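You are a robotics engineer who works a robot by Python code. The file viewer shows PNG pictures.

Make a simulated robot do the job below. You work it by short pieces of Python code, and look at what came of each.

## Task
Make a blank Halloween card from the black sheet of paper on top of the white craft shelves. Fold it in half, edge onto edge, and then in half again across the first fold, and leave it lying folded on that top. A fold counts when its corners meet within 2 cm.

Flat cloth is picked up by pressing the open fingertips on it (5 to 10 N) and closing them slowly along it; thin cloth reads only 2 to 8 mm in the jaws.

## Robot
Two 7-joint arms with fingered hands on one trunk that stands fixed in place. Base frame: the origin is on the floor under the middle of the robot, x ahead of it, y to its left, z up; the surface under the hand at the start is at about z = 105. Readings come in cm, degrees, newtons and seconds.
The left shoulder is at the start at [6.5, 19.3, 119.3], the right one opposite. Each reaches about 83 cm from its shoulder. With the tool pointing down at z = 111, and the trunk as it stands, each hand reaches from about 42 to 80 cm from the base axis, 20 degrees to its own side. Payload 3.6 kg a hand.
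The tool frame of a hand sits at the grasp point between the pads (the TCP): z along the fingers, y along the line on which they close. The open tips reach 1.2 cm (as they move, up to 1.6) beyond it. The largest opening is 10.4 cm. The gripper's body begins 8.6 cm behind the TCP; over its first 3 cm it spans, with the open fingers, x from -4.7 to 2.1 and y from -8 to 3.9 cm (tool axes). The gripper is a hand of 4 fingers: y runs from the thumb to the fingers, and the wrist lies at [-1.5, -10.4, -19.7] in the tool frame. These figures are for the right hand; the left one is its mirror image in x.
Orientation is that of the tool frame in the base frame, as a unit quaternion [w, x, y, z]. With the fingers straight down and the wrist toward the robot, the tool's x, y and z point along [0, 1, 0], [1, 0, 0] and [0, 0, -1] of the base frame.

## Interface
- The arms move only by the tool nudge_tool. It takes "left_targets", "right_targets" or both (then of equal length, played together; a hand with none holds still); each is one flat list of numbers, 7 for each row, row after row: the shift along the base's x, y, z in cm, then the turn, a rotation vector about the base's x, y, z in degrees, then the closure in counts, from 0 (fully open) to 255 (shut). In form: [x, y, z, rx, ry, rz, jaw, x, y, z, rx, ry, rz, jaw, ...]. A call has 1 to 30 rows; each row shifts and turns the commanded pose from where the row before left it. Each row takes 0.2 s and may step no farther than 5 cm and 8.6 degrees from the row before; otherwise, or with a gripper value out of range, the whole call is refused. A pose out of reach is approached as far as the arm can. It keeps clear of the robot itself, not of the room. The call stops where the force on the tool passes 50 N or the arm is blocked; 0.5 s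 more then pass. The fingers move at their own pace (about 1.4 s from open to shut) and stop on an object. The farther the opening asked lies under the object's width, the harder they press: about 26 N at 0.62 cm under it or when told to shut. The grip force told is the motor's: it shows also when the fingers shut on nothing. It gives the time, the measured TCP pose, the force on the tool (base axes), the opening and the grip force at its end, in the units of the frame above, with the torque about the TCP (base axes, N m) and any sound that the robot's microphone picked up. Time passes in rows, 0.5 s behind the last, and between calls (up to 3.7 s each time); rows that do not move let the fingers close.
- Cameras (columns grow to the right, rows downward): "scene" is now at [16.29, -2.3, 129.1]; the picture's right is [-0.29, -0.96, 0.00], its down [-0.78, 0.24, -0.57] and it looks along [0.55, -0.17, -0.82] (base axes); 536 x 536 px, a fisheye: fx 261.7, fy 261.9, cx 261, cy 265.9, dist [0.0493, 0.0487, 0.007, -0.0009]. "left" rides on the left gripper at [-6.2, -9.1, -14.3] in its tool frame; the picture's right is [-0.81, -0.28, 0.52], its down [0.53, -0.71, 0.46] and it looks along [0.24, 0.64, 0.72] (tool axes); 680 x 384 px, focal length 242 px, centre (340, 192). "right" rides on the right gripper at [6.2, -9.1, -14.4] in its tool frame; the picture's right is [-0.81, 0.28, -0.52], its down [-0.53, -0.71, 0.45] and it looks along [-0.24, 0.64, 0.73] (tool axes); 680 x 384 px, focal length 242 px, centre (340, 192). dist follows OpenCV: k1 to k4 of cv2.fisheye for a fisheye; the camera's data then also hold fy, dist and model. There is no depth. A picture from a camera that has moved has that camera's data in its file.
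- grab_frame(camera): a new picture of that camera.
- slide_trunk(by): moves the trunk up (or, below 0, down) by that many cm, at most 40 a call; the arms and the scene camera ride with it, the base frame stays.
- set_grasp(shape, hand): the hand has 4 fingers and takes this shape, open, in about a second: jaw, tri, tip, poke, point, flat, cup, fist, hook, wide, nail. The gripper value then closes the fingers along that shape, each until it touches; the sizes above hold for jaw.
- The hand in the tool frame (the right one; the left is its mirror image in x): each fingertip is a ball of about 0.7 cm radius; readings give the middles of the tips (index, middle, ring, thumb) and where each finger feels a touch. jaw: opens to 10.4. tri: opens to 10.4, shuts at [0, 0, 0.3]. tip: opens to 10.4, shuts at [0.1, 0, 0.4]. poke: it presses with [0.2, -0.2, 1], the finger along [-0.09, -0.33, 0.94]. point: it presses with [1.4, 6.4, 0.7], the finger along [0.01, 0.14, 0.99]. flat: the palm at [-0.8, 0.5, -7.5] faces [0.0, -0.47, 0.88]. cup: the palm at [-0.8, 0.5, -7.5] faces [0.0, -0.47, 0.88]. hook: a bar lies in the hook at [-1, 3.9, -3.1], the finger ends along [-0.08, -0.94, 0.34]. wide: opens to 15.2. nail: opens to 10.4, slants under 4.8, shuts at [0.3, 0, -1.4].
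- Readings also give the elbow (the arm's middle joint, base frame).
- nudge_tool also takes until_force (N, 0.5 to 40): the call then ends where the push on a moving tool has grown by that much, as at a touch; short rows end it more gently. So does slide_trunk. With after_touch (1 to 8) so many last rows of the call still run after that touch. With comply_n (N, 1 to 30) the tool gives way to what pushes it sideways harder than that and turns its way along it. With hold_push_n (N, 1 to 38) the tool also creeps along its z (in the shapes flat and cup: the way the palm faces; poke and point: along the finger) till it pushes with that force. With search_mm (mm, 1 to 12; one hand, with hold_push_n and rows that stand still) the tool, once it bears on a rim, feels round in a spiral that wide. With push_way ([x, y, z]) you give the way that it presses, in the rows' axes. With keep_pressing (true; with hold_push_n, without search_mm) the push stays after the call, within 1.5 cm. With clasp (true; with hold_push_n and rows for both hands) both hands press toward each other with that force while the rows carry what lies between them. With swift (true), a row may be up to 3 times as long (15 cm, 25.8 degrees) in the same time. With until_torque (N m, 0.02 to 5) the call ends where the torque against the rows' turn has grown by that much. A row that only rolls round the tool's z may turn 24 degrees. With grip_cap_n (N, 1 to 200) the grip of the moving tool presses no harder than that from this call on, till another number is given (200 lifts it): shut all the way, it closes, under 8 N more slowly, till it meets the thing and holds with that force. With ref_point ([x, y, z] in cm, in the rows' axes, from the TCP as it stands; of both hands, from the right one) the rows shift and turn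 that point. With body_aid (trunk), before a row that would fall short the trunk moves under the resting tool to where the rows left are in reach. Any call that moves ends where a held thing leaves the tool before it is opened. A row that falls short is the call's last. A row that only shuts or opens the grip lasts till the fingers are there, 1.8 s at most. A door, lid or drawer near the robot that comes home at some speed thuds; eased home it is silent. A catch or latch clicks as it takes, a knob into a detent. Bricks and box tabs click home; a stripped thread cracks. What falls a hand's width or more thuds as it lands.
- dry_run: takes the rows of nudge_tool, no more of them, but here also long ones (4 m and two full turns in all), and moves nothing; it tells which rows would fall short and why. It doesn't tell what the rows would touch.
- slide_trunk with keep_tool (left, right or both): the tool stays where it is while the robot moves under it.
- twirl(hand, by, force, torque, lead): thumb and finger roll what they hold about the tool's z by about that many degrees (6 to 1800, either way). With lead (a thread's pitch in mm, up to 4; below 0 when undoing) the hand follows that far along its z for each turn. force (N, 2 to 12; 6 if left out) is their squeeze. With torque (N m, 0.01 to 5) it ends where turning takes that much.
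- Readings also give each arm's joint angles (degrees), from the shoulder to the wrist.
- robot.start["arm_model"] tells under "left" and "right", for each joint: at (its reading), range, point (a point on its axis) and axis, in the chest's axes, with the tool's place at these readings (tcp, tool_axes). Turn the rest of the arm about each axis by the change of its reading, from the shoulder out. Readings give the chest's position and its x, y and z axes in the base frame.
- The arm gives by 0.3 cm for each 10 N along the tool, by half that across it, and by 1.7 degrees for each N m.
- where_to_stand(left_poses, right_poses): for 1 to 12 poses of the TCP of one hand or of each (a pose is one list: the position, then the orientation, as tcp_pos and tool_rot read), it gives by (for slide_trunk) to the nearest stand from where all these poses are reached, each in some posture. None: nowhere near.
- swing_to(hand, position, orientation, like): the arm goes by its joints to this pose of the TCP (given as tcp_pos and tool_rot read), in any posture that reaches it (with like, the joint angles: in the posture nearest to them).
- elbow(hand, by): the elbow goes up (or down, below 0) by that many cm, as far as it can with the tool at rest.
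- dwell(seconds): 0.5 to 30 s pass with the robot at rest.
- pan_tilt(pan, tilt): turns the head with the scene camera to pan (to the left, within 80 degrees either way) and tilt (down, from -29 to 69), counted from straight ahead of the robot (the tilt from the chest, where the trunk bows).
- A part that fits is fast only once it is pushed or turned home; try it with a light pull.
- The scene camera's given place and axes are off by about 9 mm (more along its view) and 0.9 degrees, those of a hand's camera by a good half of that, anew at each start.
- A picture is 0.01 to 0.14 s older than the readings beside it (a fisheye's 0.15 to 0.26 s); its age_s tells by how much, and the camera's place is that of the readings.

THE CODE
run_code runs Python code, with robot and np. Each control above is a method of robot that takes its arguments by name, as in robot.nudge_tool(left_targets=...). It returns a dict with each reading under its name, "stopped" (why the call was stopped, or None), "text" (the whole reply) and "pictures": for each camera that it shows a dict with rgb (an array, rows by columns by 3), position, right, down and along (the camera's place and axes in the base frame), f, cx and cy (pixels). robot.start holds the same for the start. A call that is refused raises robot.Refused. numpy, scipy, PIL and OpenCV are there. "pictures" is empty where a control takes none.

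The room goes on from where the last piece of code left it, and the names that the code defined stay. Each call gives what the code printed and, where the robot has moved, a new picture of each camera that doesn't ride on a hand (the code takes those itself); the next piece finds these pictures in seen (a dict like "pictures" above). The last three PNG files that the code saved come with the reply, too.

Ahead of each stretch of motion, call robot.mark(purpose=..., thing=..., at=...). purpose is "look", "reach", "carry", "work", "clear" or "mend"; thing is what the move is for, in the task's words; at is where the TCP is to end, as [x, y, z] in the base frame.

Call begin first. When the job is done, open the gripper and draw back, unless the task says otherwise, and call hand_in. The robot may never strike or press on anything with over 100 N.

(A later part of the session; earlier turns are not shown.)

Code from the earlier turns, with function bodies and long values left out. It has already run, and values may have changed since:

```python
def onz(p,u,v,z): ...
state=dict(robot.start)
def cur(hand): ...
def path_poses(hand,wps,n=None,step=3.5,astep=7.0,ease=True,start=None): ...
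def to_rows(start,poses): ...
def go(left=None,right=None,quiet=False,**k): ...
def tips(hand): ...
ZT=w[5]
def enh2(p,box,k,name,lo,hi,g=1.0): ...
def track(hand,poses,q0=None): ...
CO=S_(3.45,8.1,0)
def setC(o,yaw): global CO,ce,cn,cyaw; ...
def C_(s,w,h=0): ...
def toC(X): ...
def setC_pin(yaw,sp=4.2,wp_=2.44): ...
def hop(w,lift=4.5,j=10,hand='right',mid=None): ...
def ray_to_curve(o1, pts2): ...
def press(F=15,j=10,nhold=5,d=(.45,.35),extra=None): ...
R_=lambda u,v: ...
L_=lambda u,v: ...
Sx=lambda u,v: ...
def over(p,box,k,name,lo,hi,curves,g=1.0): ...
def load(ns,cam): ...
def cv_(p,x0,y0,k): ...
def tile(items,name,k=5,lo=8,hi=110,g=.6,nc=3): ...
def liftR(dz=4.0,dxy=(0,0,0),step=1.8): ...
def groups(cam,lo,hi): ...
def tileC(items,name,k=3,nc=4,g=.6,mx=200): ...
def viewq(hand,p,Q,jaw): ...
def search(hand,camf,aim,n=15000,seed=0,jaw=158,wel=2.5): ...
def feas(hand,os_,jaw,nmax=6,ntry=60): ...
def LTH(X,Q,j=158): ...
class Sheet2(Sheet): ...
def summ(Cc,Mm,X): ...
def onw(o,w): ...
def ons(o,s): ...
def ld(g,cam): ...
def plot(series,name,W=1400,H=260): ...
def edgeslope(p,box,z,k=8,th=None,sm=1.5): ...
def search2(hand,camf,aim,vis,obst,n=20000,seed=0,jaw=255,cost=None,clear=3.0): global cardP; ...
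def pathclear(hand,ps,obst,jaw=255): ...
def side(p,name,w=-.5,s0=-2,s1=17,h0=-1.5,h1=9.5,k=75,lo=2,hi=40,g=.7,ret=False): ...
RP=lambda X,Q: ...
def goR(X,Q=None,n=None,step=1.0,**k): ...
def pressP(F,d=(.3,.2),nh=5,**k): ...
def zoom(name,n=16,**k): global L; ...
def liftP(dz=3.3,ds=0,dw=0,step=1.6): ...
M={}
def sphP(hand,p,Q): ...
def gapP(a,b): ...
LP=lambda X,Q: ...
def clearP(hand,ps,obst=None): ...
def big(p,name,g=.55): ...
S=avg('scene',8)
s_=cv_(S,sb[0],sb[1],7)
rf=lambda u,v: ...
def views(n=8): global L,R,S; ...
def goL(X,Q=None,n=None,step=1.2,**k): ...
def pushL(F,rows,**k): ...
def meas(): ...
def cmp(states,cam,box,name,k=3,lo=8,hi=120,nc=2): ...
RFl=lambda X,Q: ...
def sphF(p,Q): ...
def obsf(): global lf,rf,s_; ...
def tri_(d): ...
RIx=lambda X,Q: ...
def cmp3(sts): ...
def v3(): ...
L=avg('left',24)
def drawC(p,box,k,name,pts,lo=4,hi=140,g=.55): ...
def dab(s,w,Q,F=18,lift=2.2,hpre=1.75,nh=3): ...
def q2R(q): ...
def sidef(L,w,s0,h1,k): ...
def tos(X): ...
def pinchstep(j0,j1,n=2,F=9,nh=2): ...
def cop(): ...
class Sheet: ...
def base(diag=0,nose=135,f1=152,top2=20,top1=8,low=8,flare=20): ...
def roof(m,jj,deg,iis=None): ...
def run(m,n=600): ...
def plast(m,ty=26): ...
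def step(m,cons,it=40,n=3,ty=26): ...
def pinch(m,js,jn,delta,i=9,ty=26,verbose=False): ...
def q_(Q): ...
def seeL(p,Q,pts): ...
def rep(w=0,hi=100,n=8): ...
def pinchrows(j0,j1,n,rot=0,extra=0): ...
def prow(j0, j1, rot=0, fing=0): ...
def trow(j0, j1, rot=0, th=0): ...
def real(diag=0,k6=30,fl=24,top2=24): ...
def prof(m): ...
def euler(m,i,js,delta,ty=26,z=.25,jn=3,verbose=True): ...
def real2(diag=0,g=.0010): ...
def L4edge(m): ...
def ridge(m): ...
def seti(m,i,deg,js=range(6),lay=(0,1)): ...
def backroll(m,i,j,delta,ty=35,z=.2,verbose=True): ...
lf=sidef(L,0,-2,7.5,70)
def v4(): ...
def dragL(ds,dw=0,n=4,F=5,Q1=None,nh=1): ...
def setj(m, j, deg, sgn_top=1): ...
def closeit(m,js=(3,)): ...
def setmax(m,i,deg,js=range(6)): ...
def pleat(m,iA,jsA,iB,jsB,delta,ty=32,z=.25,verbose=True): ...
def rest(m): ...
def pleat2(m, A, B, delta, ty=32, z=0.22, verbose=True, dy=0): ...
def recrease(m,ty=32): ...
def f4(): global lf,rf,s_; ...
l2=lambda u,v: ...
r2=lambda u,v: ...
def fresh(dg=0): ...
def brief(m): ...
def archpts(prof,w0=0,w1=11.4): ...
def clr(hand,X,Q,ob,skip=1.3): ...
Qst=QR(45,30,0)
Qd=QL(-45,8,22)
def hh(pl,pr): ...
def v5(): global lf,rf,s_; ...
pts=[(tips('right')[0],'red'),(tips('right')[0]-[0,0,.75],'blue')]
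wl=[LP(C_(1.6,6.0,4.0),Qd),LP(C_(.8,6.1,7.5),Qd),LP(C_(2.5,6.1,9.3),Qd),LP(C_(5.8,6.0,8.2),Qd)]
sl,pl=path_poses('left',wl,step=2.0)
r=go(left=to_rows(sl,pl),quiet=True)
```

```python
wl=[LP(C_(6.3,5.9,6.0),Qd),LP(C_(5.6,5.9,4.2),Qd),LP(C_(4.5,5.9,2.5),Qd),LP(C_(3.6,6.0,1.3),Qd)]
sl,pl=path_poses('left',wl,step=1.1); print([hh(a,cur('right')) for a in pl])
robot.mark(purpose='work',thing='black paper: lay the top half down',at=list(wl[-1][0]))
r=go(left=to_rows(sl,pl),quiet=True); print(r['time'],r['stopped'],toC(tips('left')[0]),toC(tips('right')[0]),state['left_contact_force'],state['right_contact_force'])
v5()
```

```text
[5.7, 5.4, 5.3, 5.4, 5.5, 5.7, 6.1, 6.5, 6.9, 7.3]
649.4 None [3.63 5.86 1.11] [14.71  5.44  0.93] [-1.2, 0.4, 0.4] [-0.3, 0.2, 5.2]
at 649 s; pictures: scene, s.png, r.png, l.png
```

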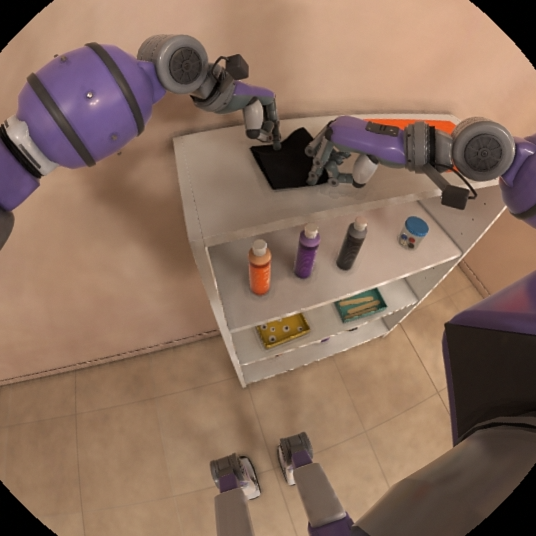

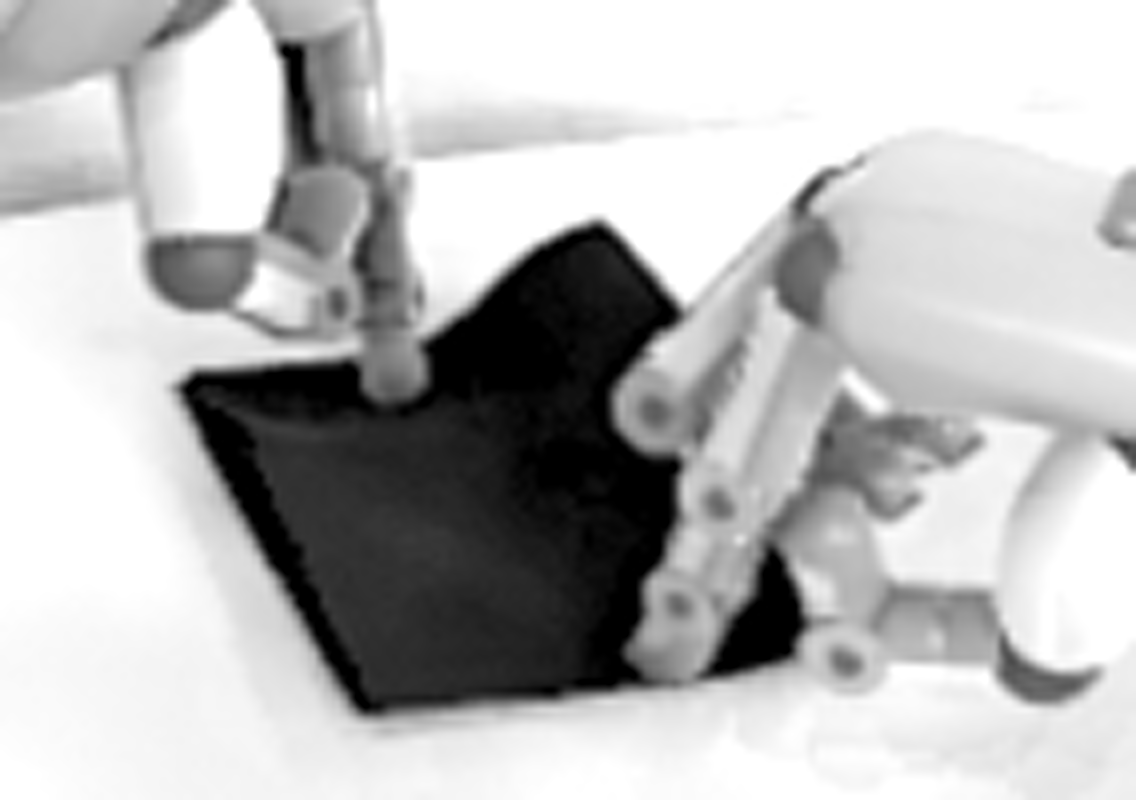

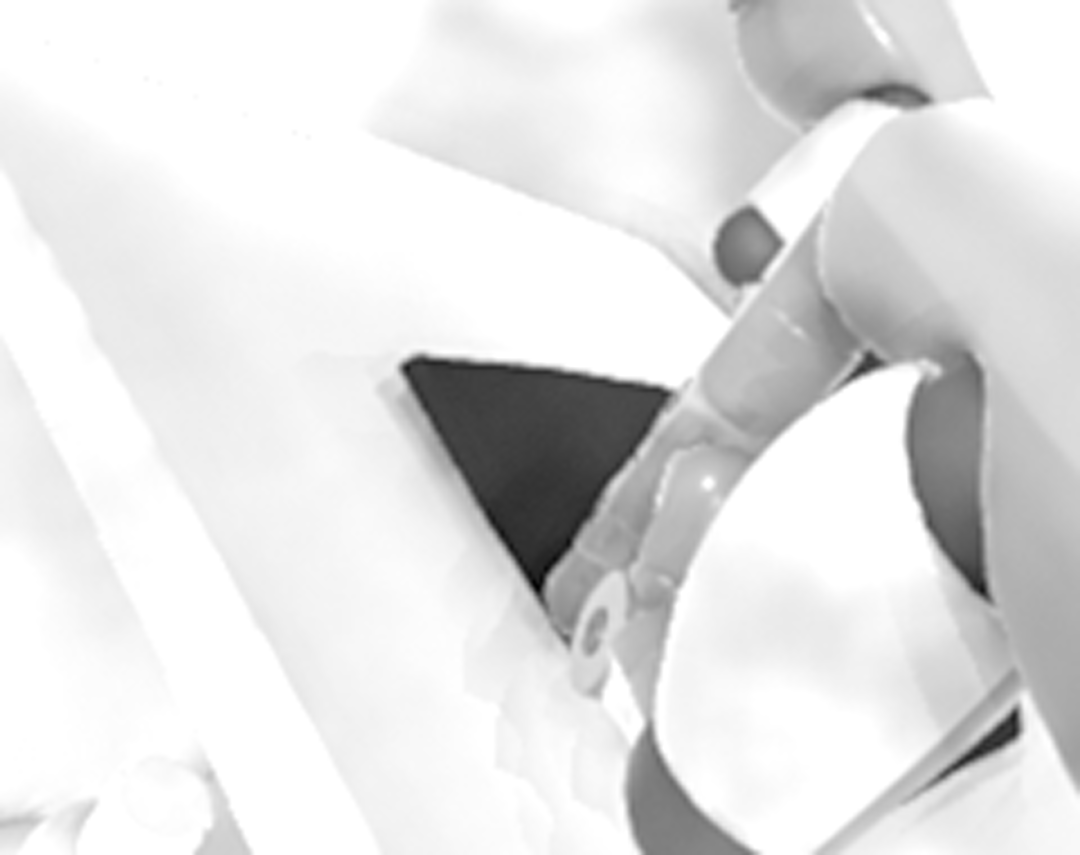

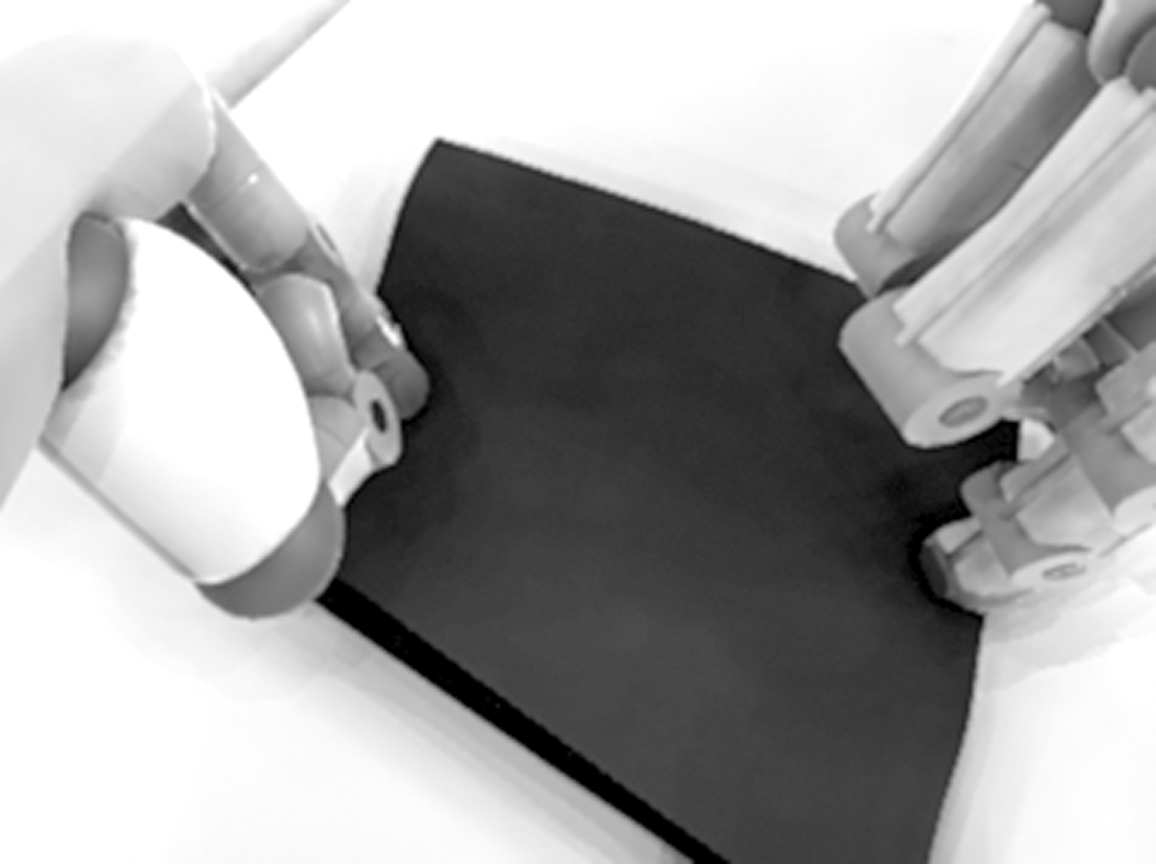

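```python
tri_({'rT':(s_(598,220),lf(439,139)),'nL':(s_(365,712),rf(402,367))})
for nm,o in (('c4',s_(178,387)),('eL',s_(355,362)),('eR',s_(430,345)),('eRL',lf(380,295)),('ledge',lf(335,578)),('ledge low',lf(316,600)),('ledge2',lf(730,860)),('ledge2 low',lf(695,860))):
    print(nm,[toC(onz(*o,ZT+h)).tolist() for h in (.3,1,1.6)])
print([toC(onz(*rf(1020,735),ZT+h)).tolist() for h in (.2,.8)])
```

```text
rT [ 57.88 -23.44 107.9 ] [ 2.72 11.84  3.13] [0.02, 0.02]
nL [ 44.89 -13.2  105.42] [13.63 -0.6   0.65] [0.09, 0.09]
c4 [[0.85, 2.0, 0.3], [1.99, 1.45, 1.0], [2.97, 0.98, 1.6]]
eL [[1.73, 6.08, 0.3], [2.85, 5.42, 1.0], [3.81, 4.85, 1.6]]
eR [[1.8, 8.06, 0.3], [2.92, 7.33, 1.0], [3.87, 6.71, 1.6]]
eRL [[1.72, 8.68, 0.3], [2.13, 8.17, 1.0], [2.48, 7.73, 1.6]]
ledge [[3.88, 1.7, 0.3], [4.19, 1.5, 1.0], [4.46, 1.33, 1.6]]
ledge low [[3.71, 1.2, 0.3], [4.03, 1.02, 1.0], [4.3, 0.87, 1.6]]
ledge2 [[11.49, -0.11, 0.3], [11.47, -0.23, 1.0], [11.45, -0.34, 1.6]]
ledge2 low [[11.03, -0.29, 0.3], [11.02, -0.4, 1.0], [11.02, -0.5, 1.6]]
[[1.51, 13.17, 0.2], [3.38, 12.93, 0.8]]
at 649 s; pictures: none, as the robot has not moved
```

```python
setC(C_(.85,1.33),2); print(CO,toC(tips('left')[0]),toC(tips('right')[0]),toC(M['rT']),toC(M['nL']))
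x=toC(tips('left')[0])
robot.mark(purpose='work',thing='black paper: hold the open edge of the top half',at=list(LP(C_(x[0]-.65,x[1]+.1,.9),Qd)[0]))
d=-ce*(-.65)-cn*.1
go(left=[[d[0]/2,d[1]/2,0,0,0,0,0]]*2,quiet=True)
pushL(3,[[0,0,-.1],[0,0,0],[0,0,0]])
v5()
```

```text
[ 57.81 -12.76 104.77] [2.08 4.89 1.11] [13.1   6.12  0.93] [ 0.3  10.67  3.13] [12.93 -0.02  0.65]
651.2 None FL [0.7, -0.7, 3.1] FR [0.2, 0.5, 5.0] L [1.34 5.26 1.12] R [13.11  6.12  0.93]
at 651 s; pictures: scene, s.png, r.png, l.png
```

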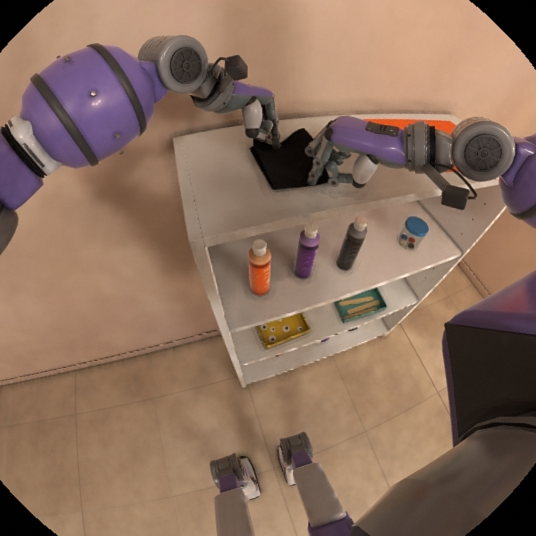

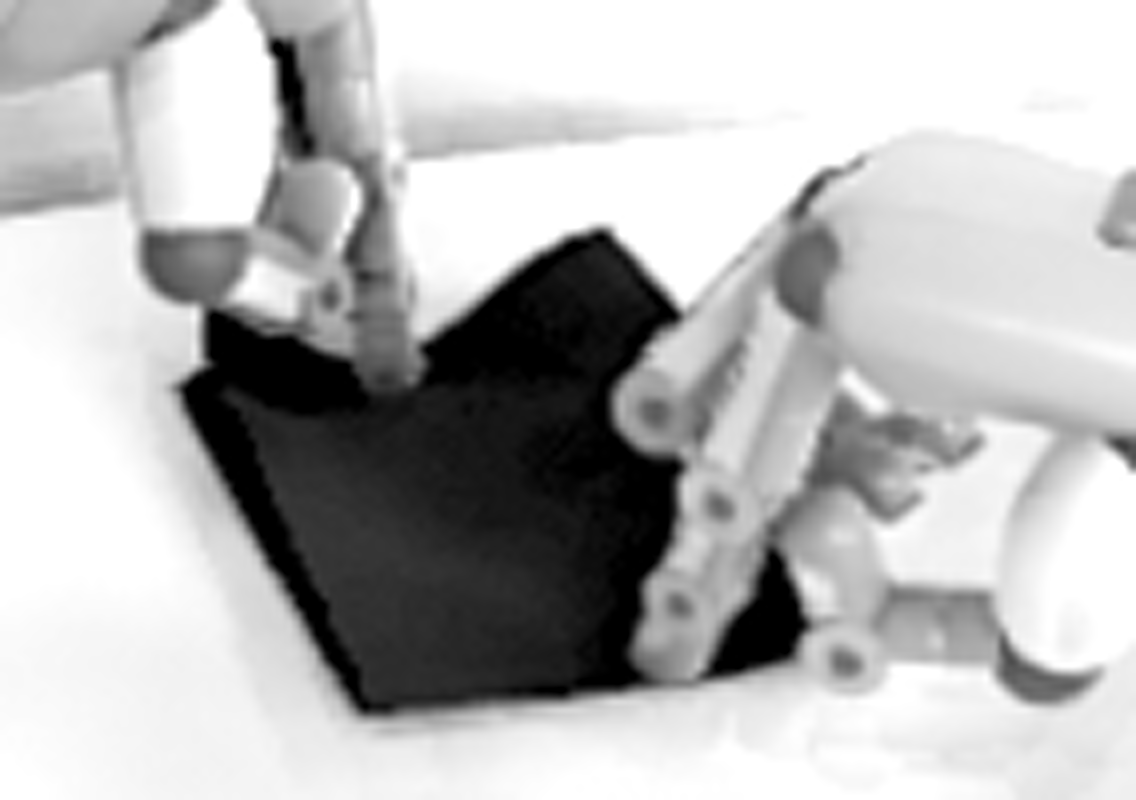

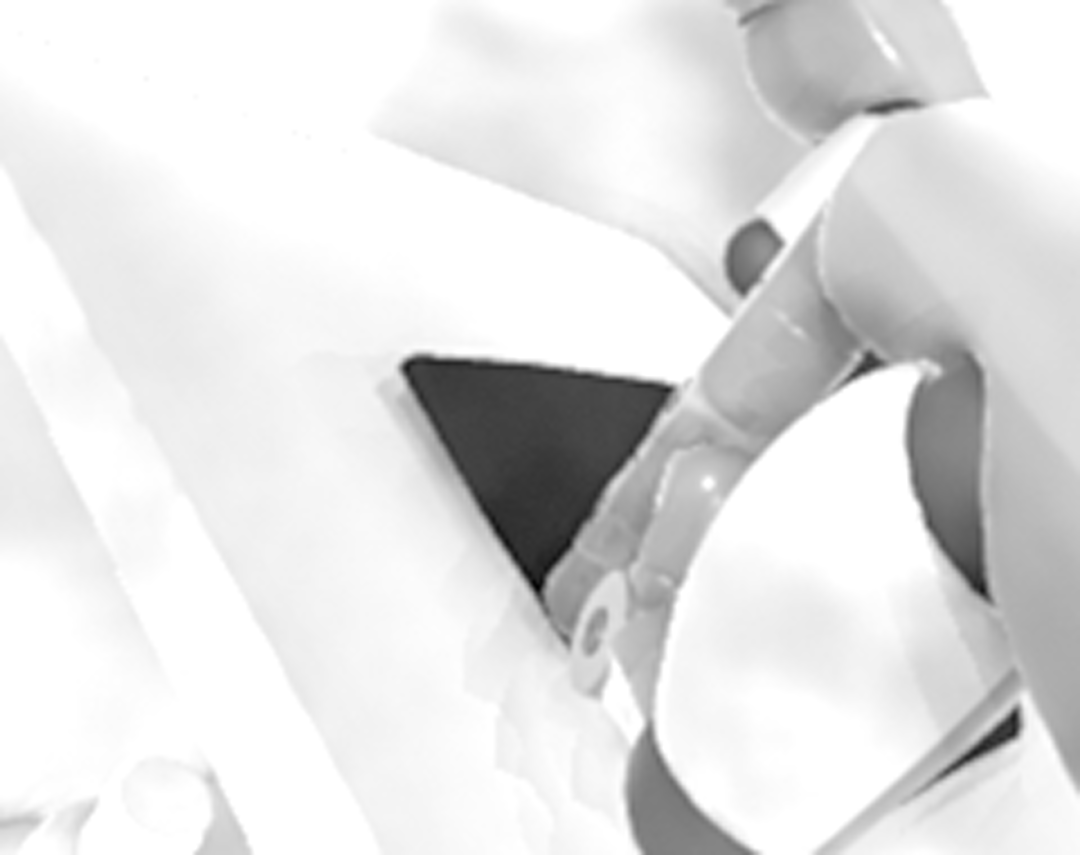

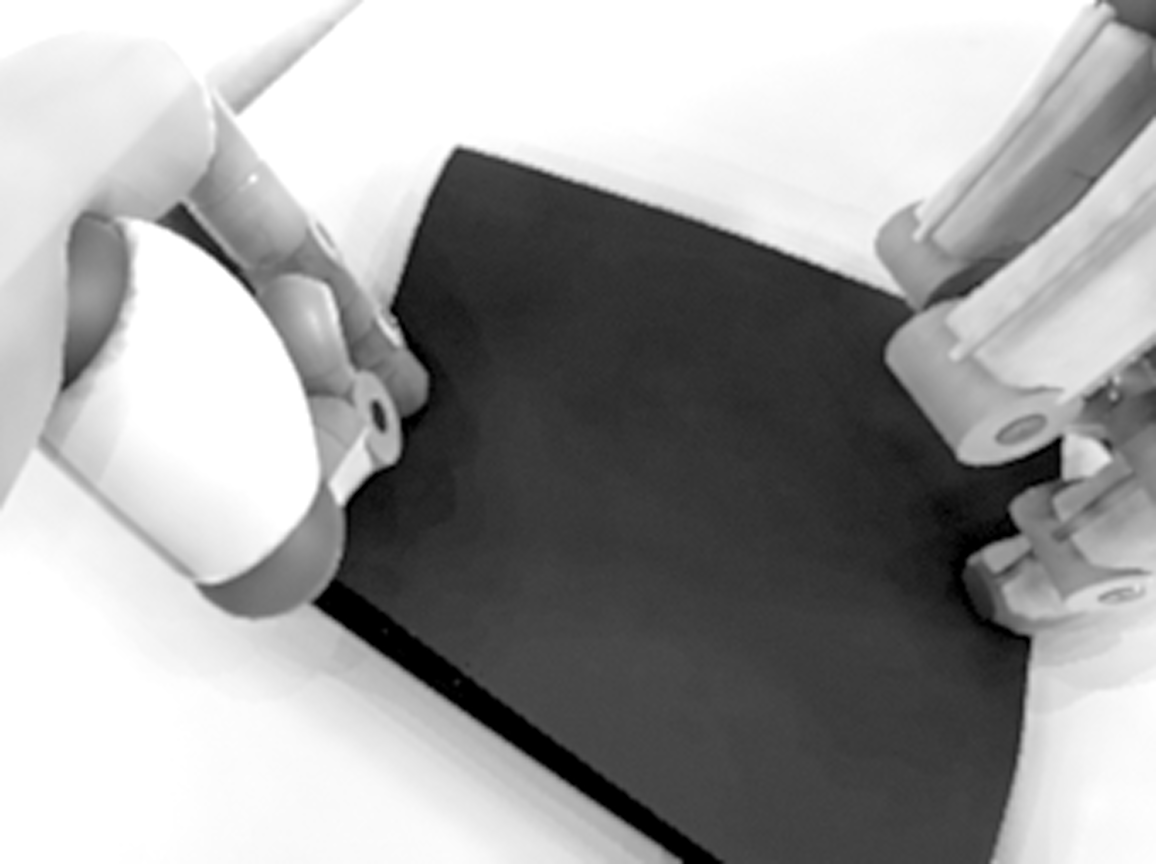

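```python
robot.mark(purpose='reach',thing='black paper: stop in front of the second fold',at=list(RP(C_(14.6,5.8,.8),Qst)[0]))
p,Qc=cur('right')
st,ps=path_poses('right',[RP(C_(13.4,6.0,1.9),Qst),RP(C_(14.7,5.8,1.9),Qst),RP(C_(14.85,5.8,1.1),Qst)],step=.8)
go(right=to_rows((p-[0,0,.15],Qc),ps),quiet=True); pressP(5,d=(.2,.1),nh=2)
print(state['left_contact_force'],toC(tips('left')[0]))
v5()
```

```text
653.9 None [-0.3, -1.2, 6.87] [-1.8, -0.1, 2.8] [15.21  5.77  0.85]
[-1.8, -0.1, 2.8] [1.31 5.15 0.98]
at 654 s; pictures: scene, s.png, r.png, l.png
```

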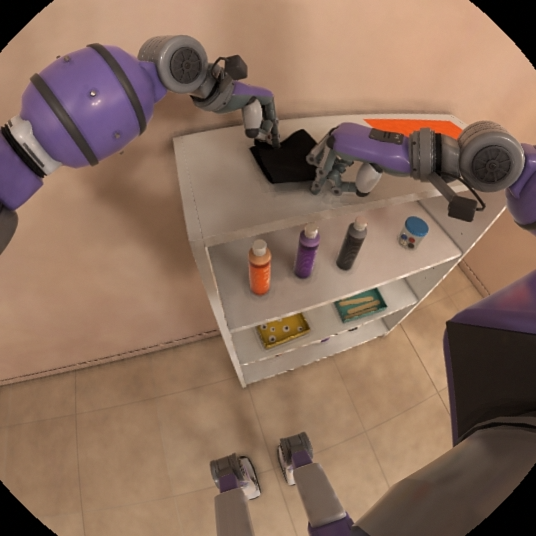

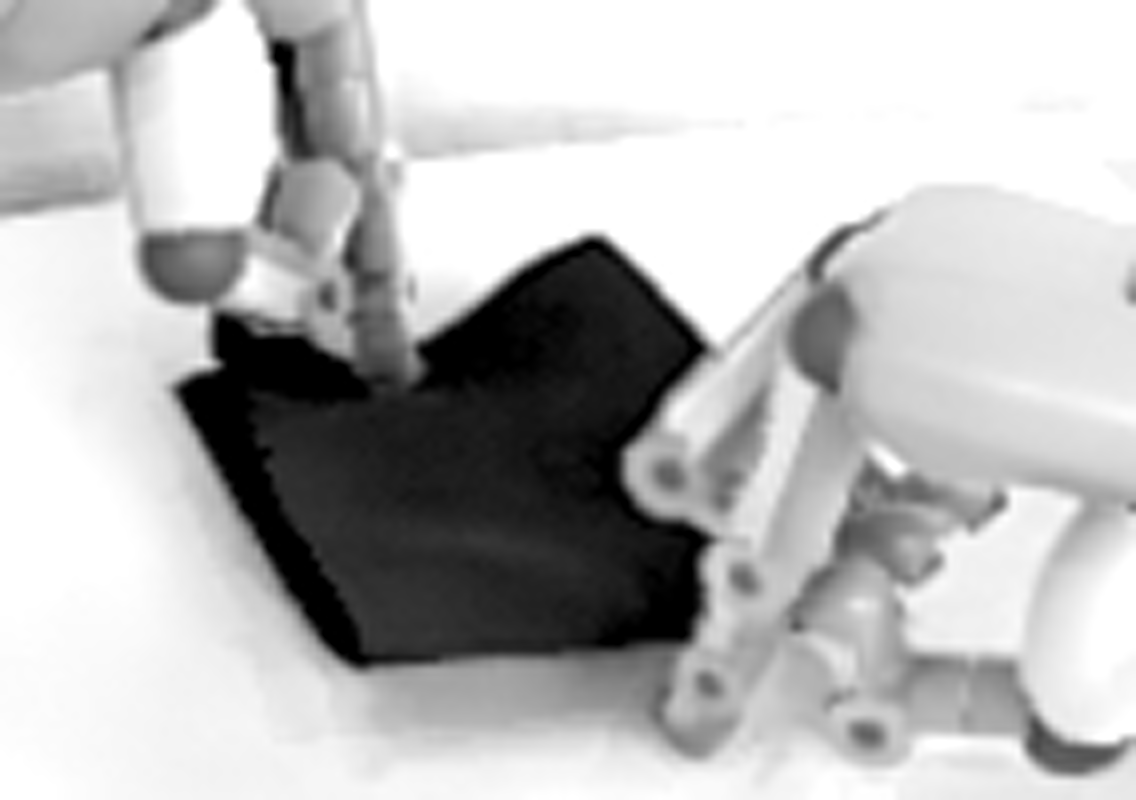

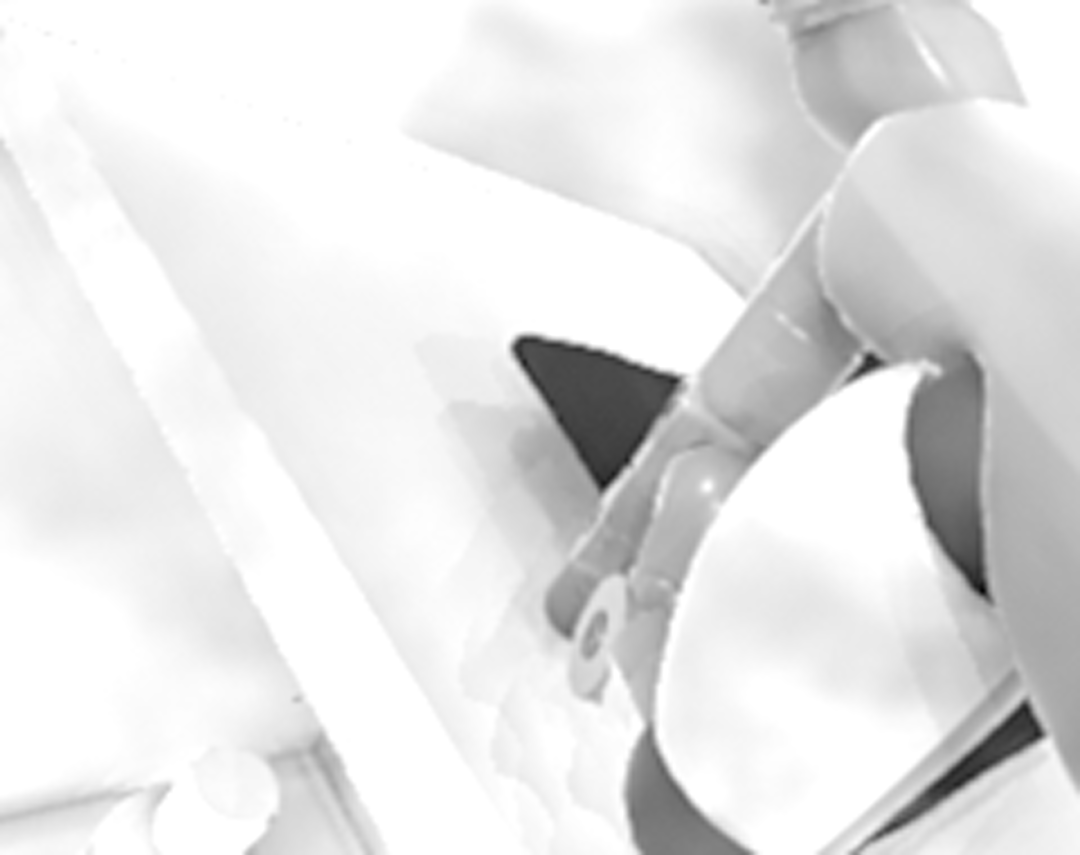

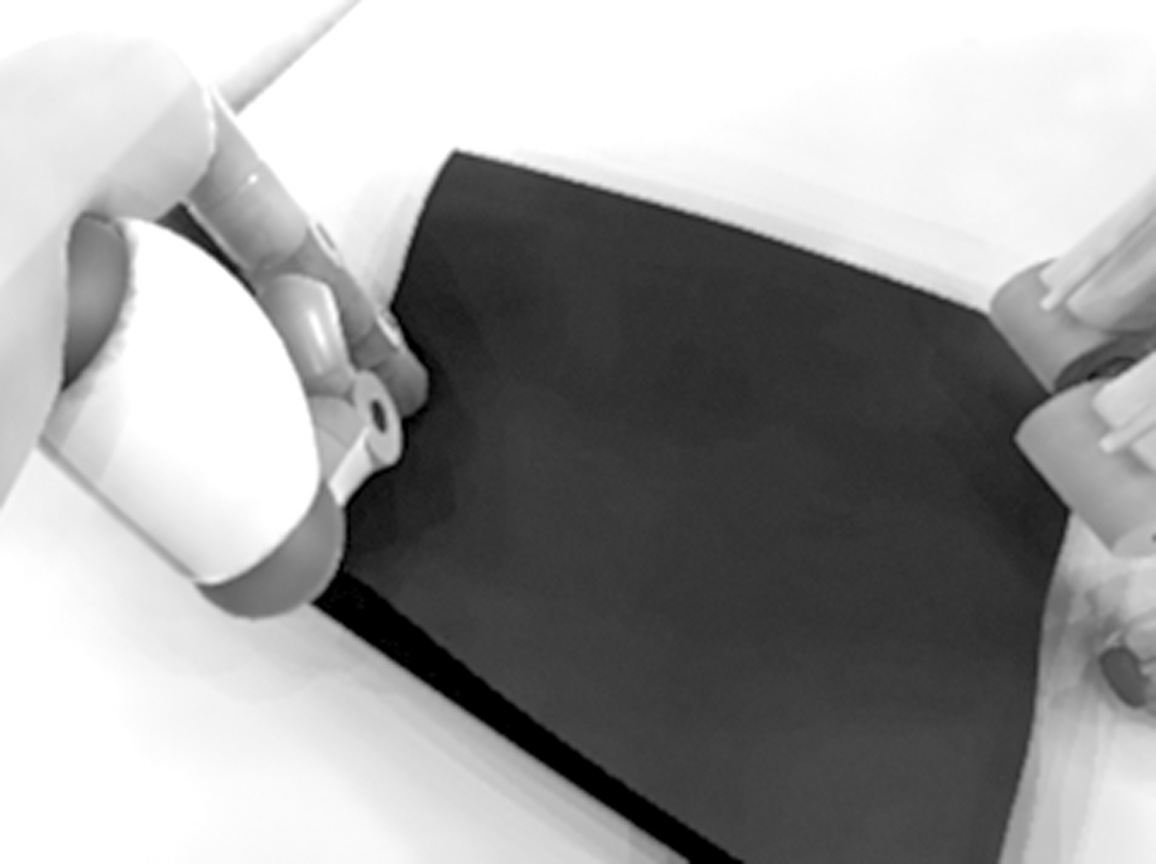

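```python
tri_({'rT':(s_(598,236),lf(456,151)),'nL':(s_(358,665),rf(512,345))})
print([toC(onz(*lf(1043,620),ZT+h)).tolist() for h in (1,1.5,2)],[toC(onz(*s_(660,642),ZT+h)).tolist() for h in (1,1.5,2)])
robot.mark(purpose='work',thing='black paper: curve the top half so that it lies shut',at=list(LP(C_(3.8,5.3,.95),Qd)[0]))
dragL(2.5,.1,n=6,F=3.5)
v5()
```

```text
rT [ 58.57 -23.86 107.15] [-0.38 11.12  2.38] [0.0, 0.0]
nL [ 44.99 -13.09 106.32] [12.82 -0.12  1.55] [0.01, 0.01]
[[13.18, 5.31, 1.0], [13.08, 5.05, 1.5], [12.97, 4.79, 2.0]] [[13.24, 5.81, 1.0], [13.85, 5.42, 1.5], [14.45, 5.04, 2.0]]
655.8 None FL [2.0, -0.4, 2.7] FR [-2.9, -1.4, 5.3] L [3.88 5.42 0.93] R [14.87  5.45  0.7 ]
at 656 s; pictures: scene, s.png, r.png, l.png
```

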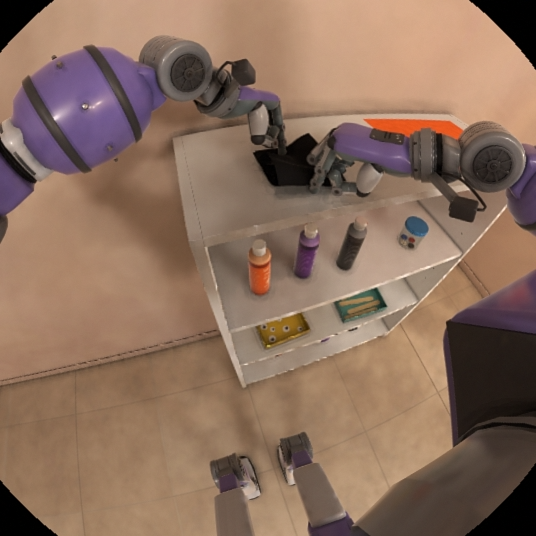

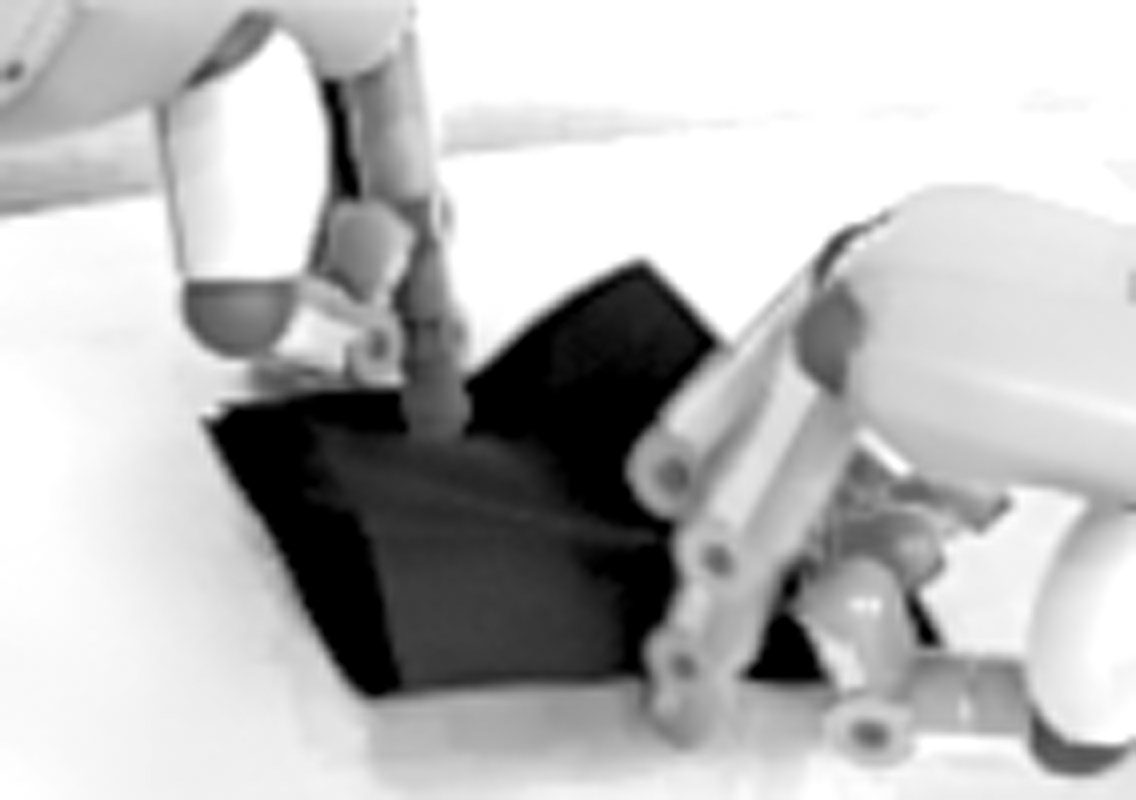

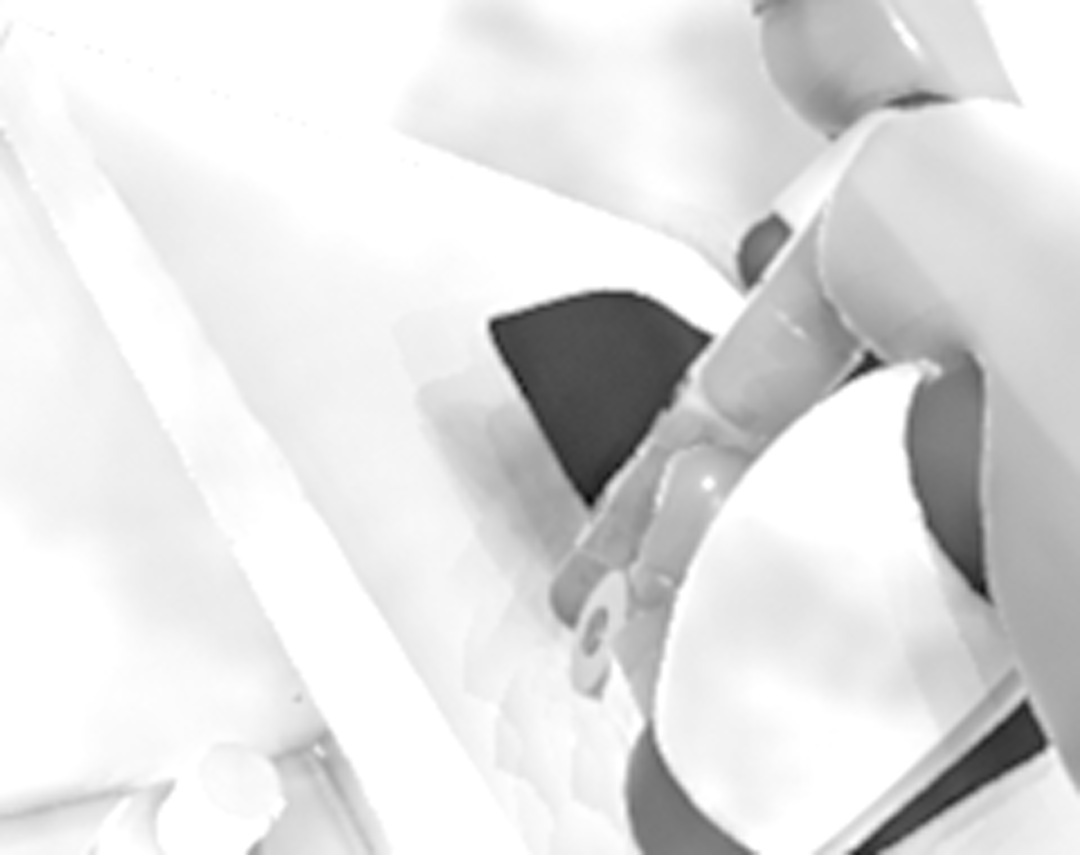

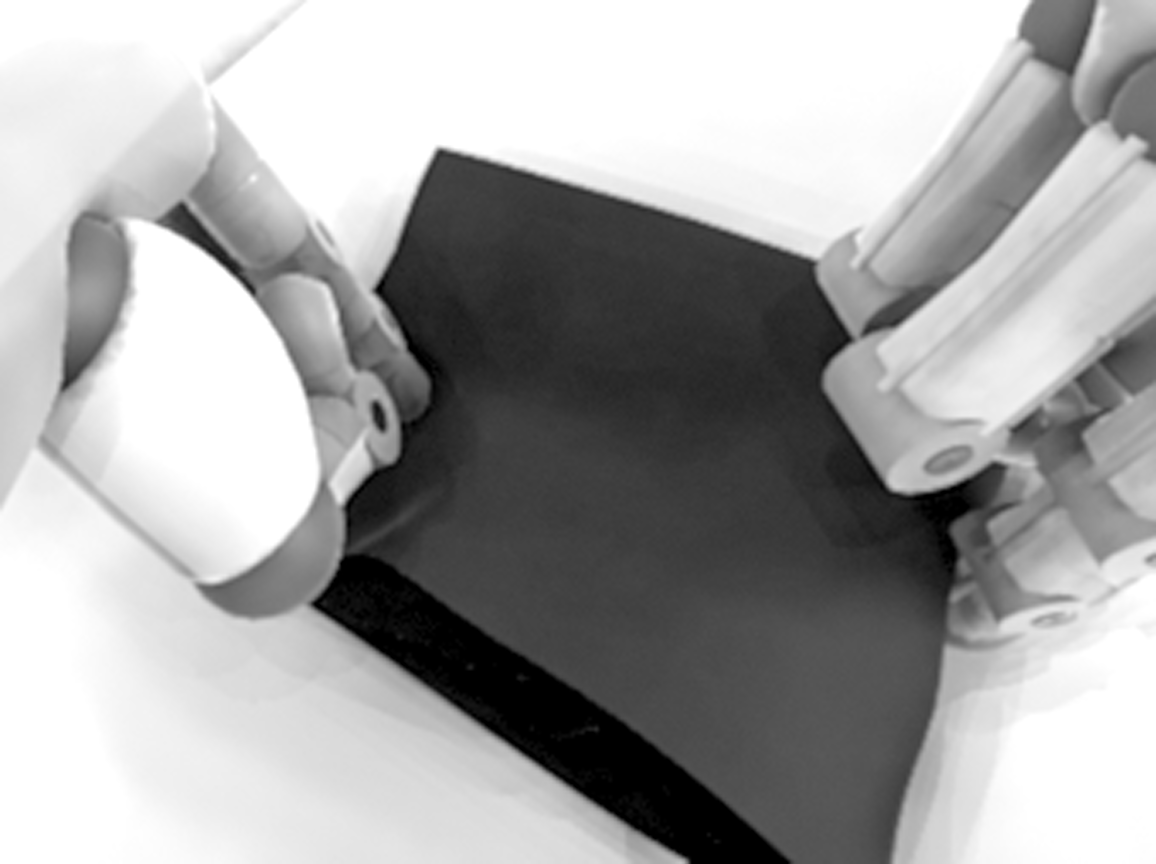

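```python
tri_({'rT':(s_(643,260),lf(438,149)),'nL':(s_(390,693),rf(490,322)),'crown':(s_(372,535),rf(622,290))})
for nm,o in (('c1',s_(205,420)),('rLow',rf(1047,745)),('nR',s_(942,645)),('nose@stop',lf(950,590)),('nose S',s_(640,678))):
    print(nm,[toC(onz(*o,ZT+h)).tolist() for h in (.3,1,1.6,2.2)])
big(L,'l.png'); enh2(L,(280,230,560,384),4.2,'l2.png',2,40,.7); enh2(S,(240,125,350,195),10,'s.png',4,50,.7)
```

```text
rT [ 56.33 -23.87 107.53] [ 1.86 11.05  2.76] [0.06, 0.06]
nL [ 43.6  -13.18 106.82] [14.21 -0.08  2.05] [0.12, 0.12]
crown [ 45.92 -13.64 108.49] [11.91  0.46  3.72] [0.08, 0.08]
c1 [[1.55, 0.76, 0.3], [2.71, 0.39, 1.0], [3.71, 0.07, 1.6], [4.71, -0.25, 2.2]]
rLow [[1.4, 11.74, 0.3], [3.58, 11.73, 1.0], [5.45, 11.72, 1.6], [7.32, 11.72, 2.2]]
nR [[14.06, 11.84, 0.3], [14.86, 11.14, 1.0], [15.54, 10.55, 1.6], [16.23, 9.95, 2.2]]
nose@stop [[14.58, 5.8, 0.3], [14.48, 5.44, 1.0], [14.4, 5.13, 1.6], [14.32, 4.82, 2.2]]
nose S [[13.32, 5.44, 0.3], [14.14, 4.93, 1.0], [14.84, 4.49, 1.6], [15.55, 4.06, 2.2]]
at 656 s; pictures: l.png, l2.png, s.png
```

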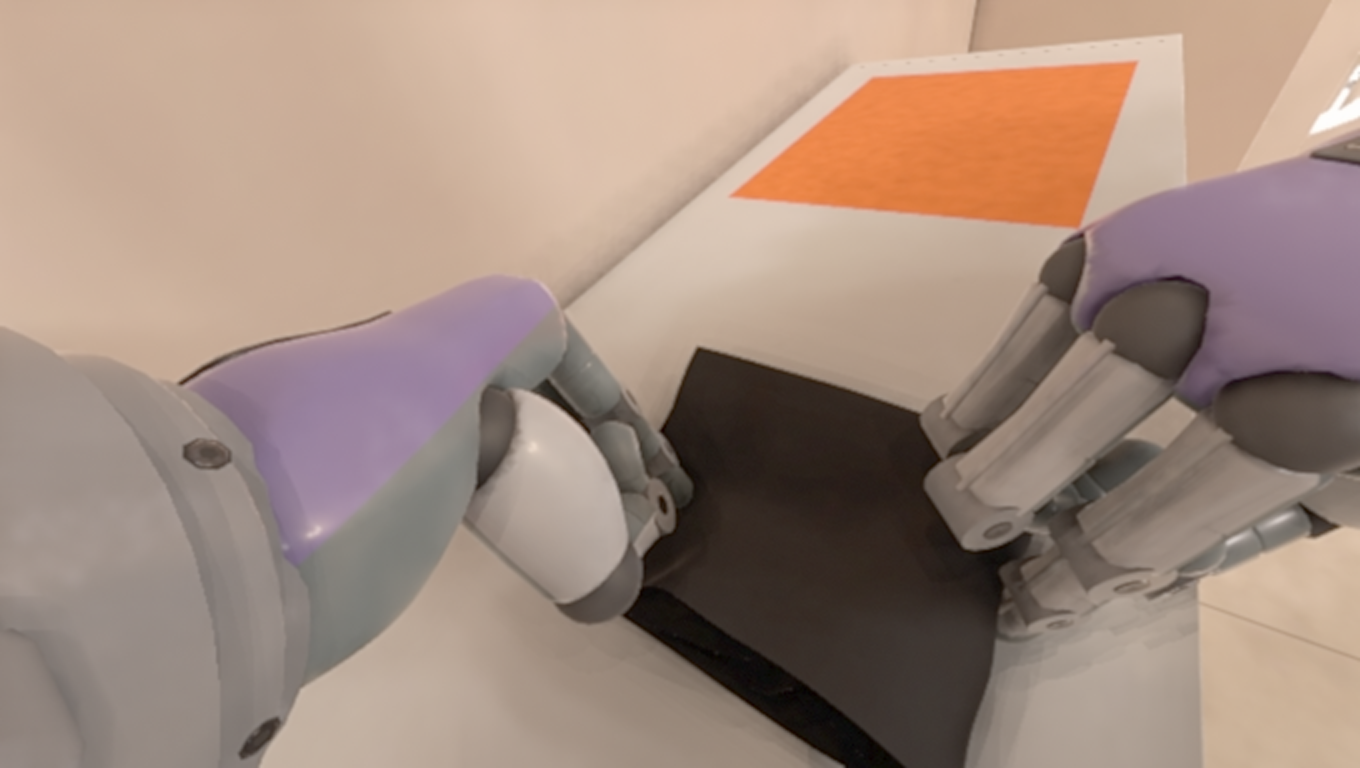

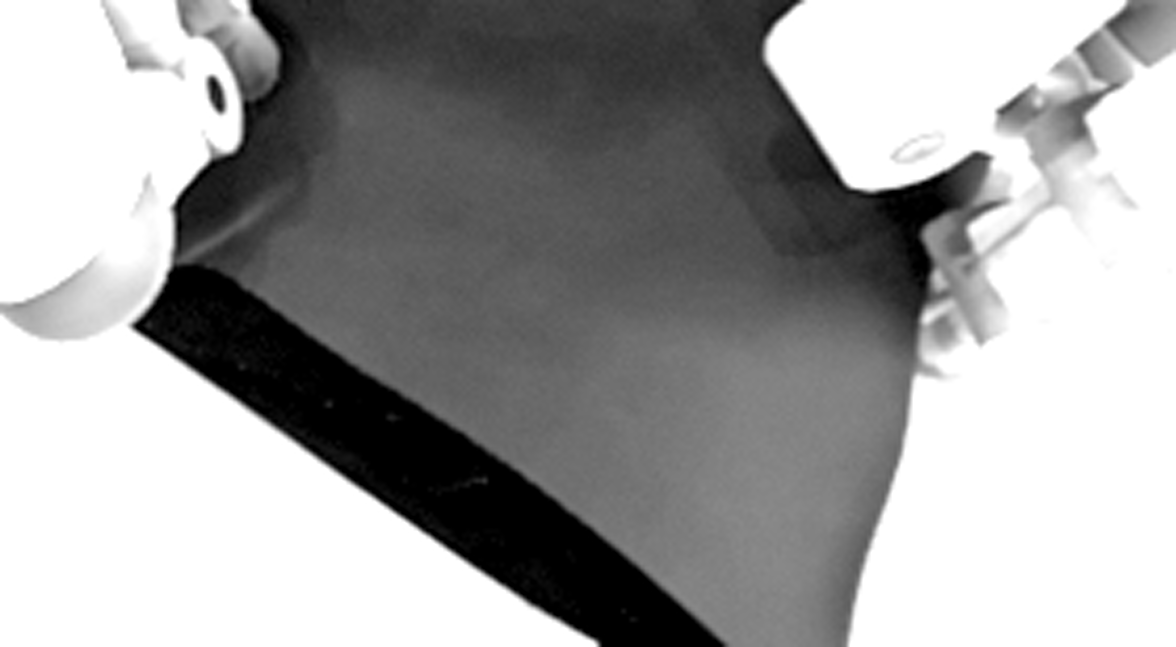

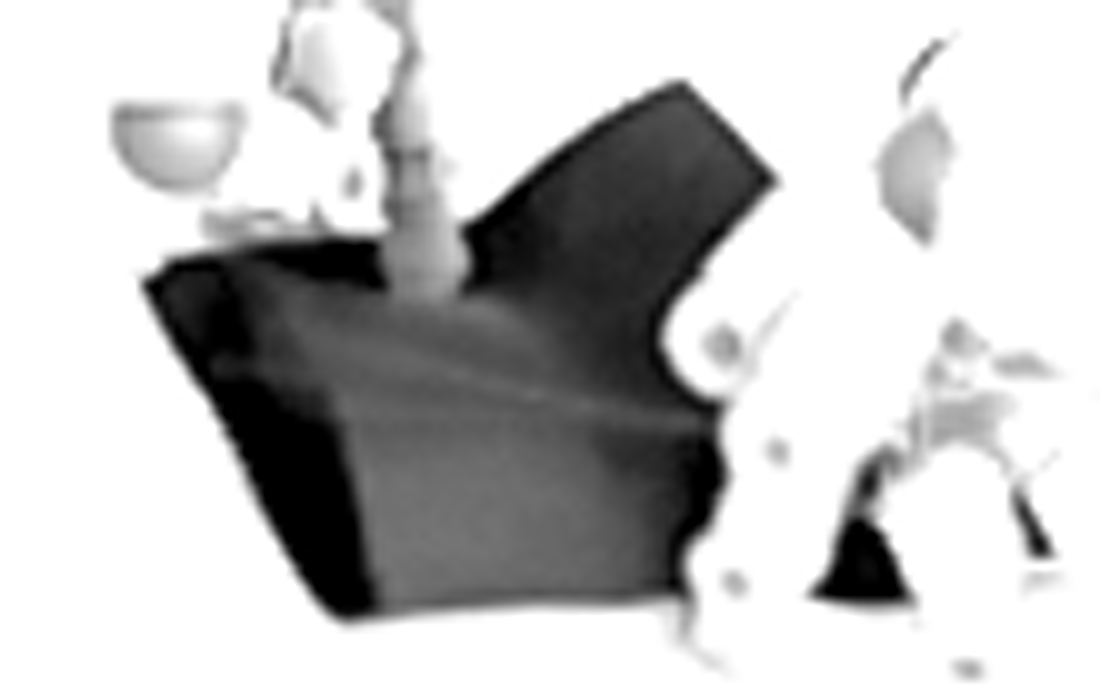

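```python
robot.mark(purpose='work',thing='black paper: curve the top half so that it lies shut',at=list(LP(C_(5.2,5.6,.95),Qd)[0]))
dragL(1.3,.2,n=4,F=4.5)
v5()
```

```text
657.7 None FL [1.4, 2.4, 6.8] FR [-2.1, -0.8, 4.2] L [5.31 5.14 0.89] R [15.01  5.5   0.68]
at 658 s; pictures: scene, s.png, r.png, l.png
```

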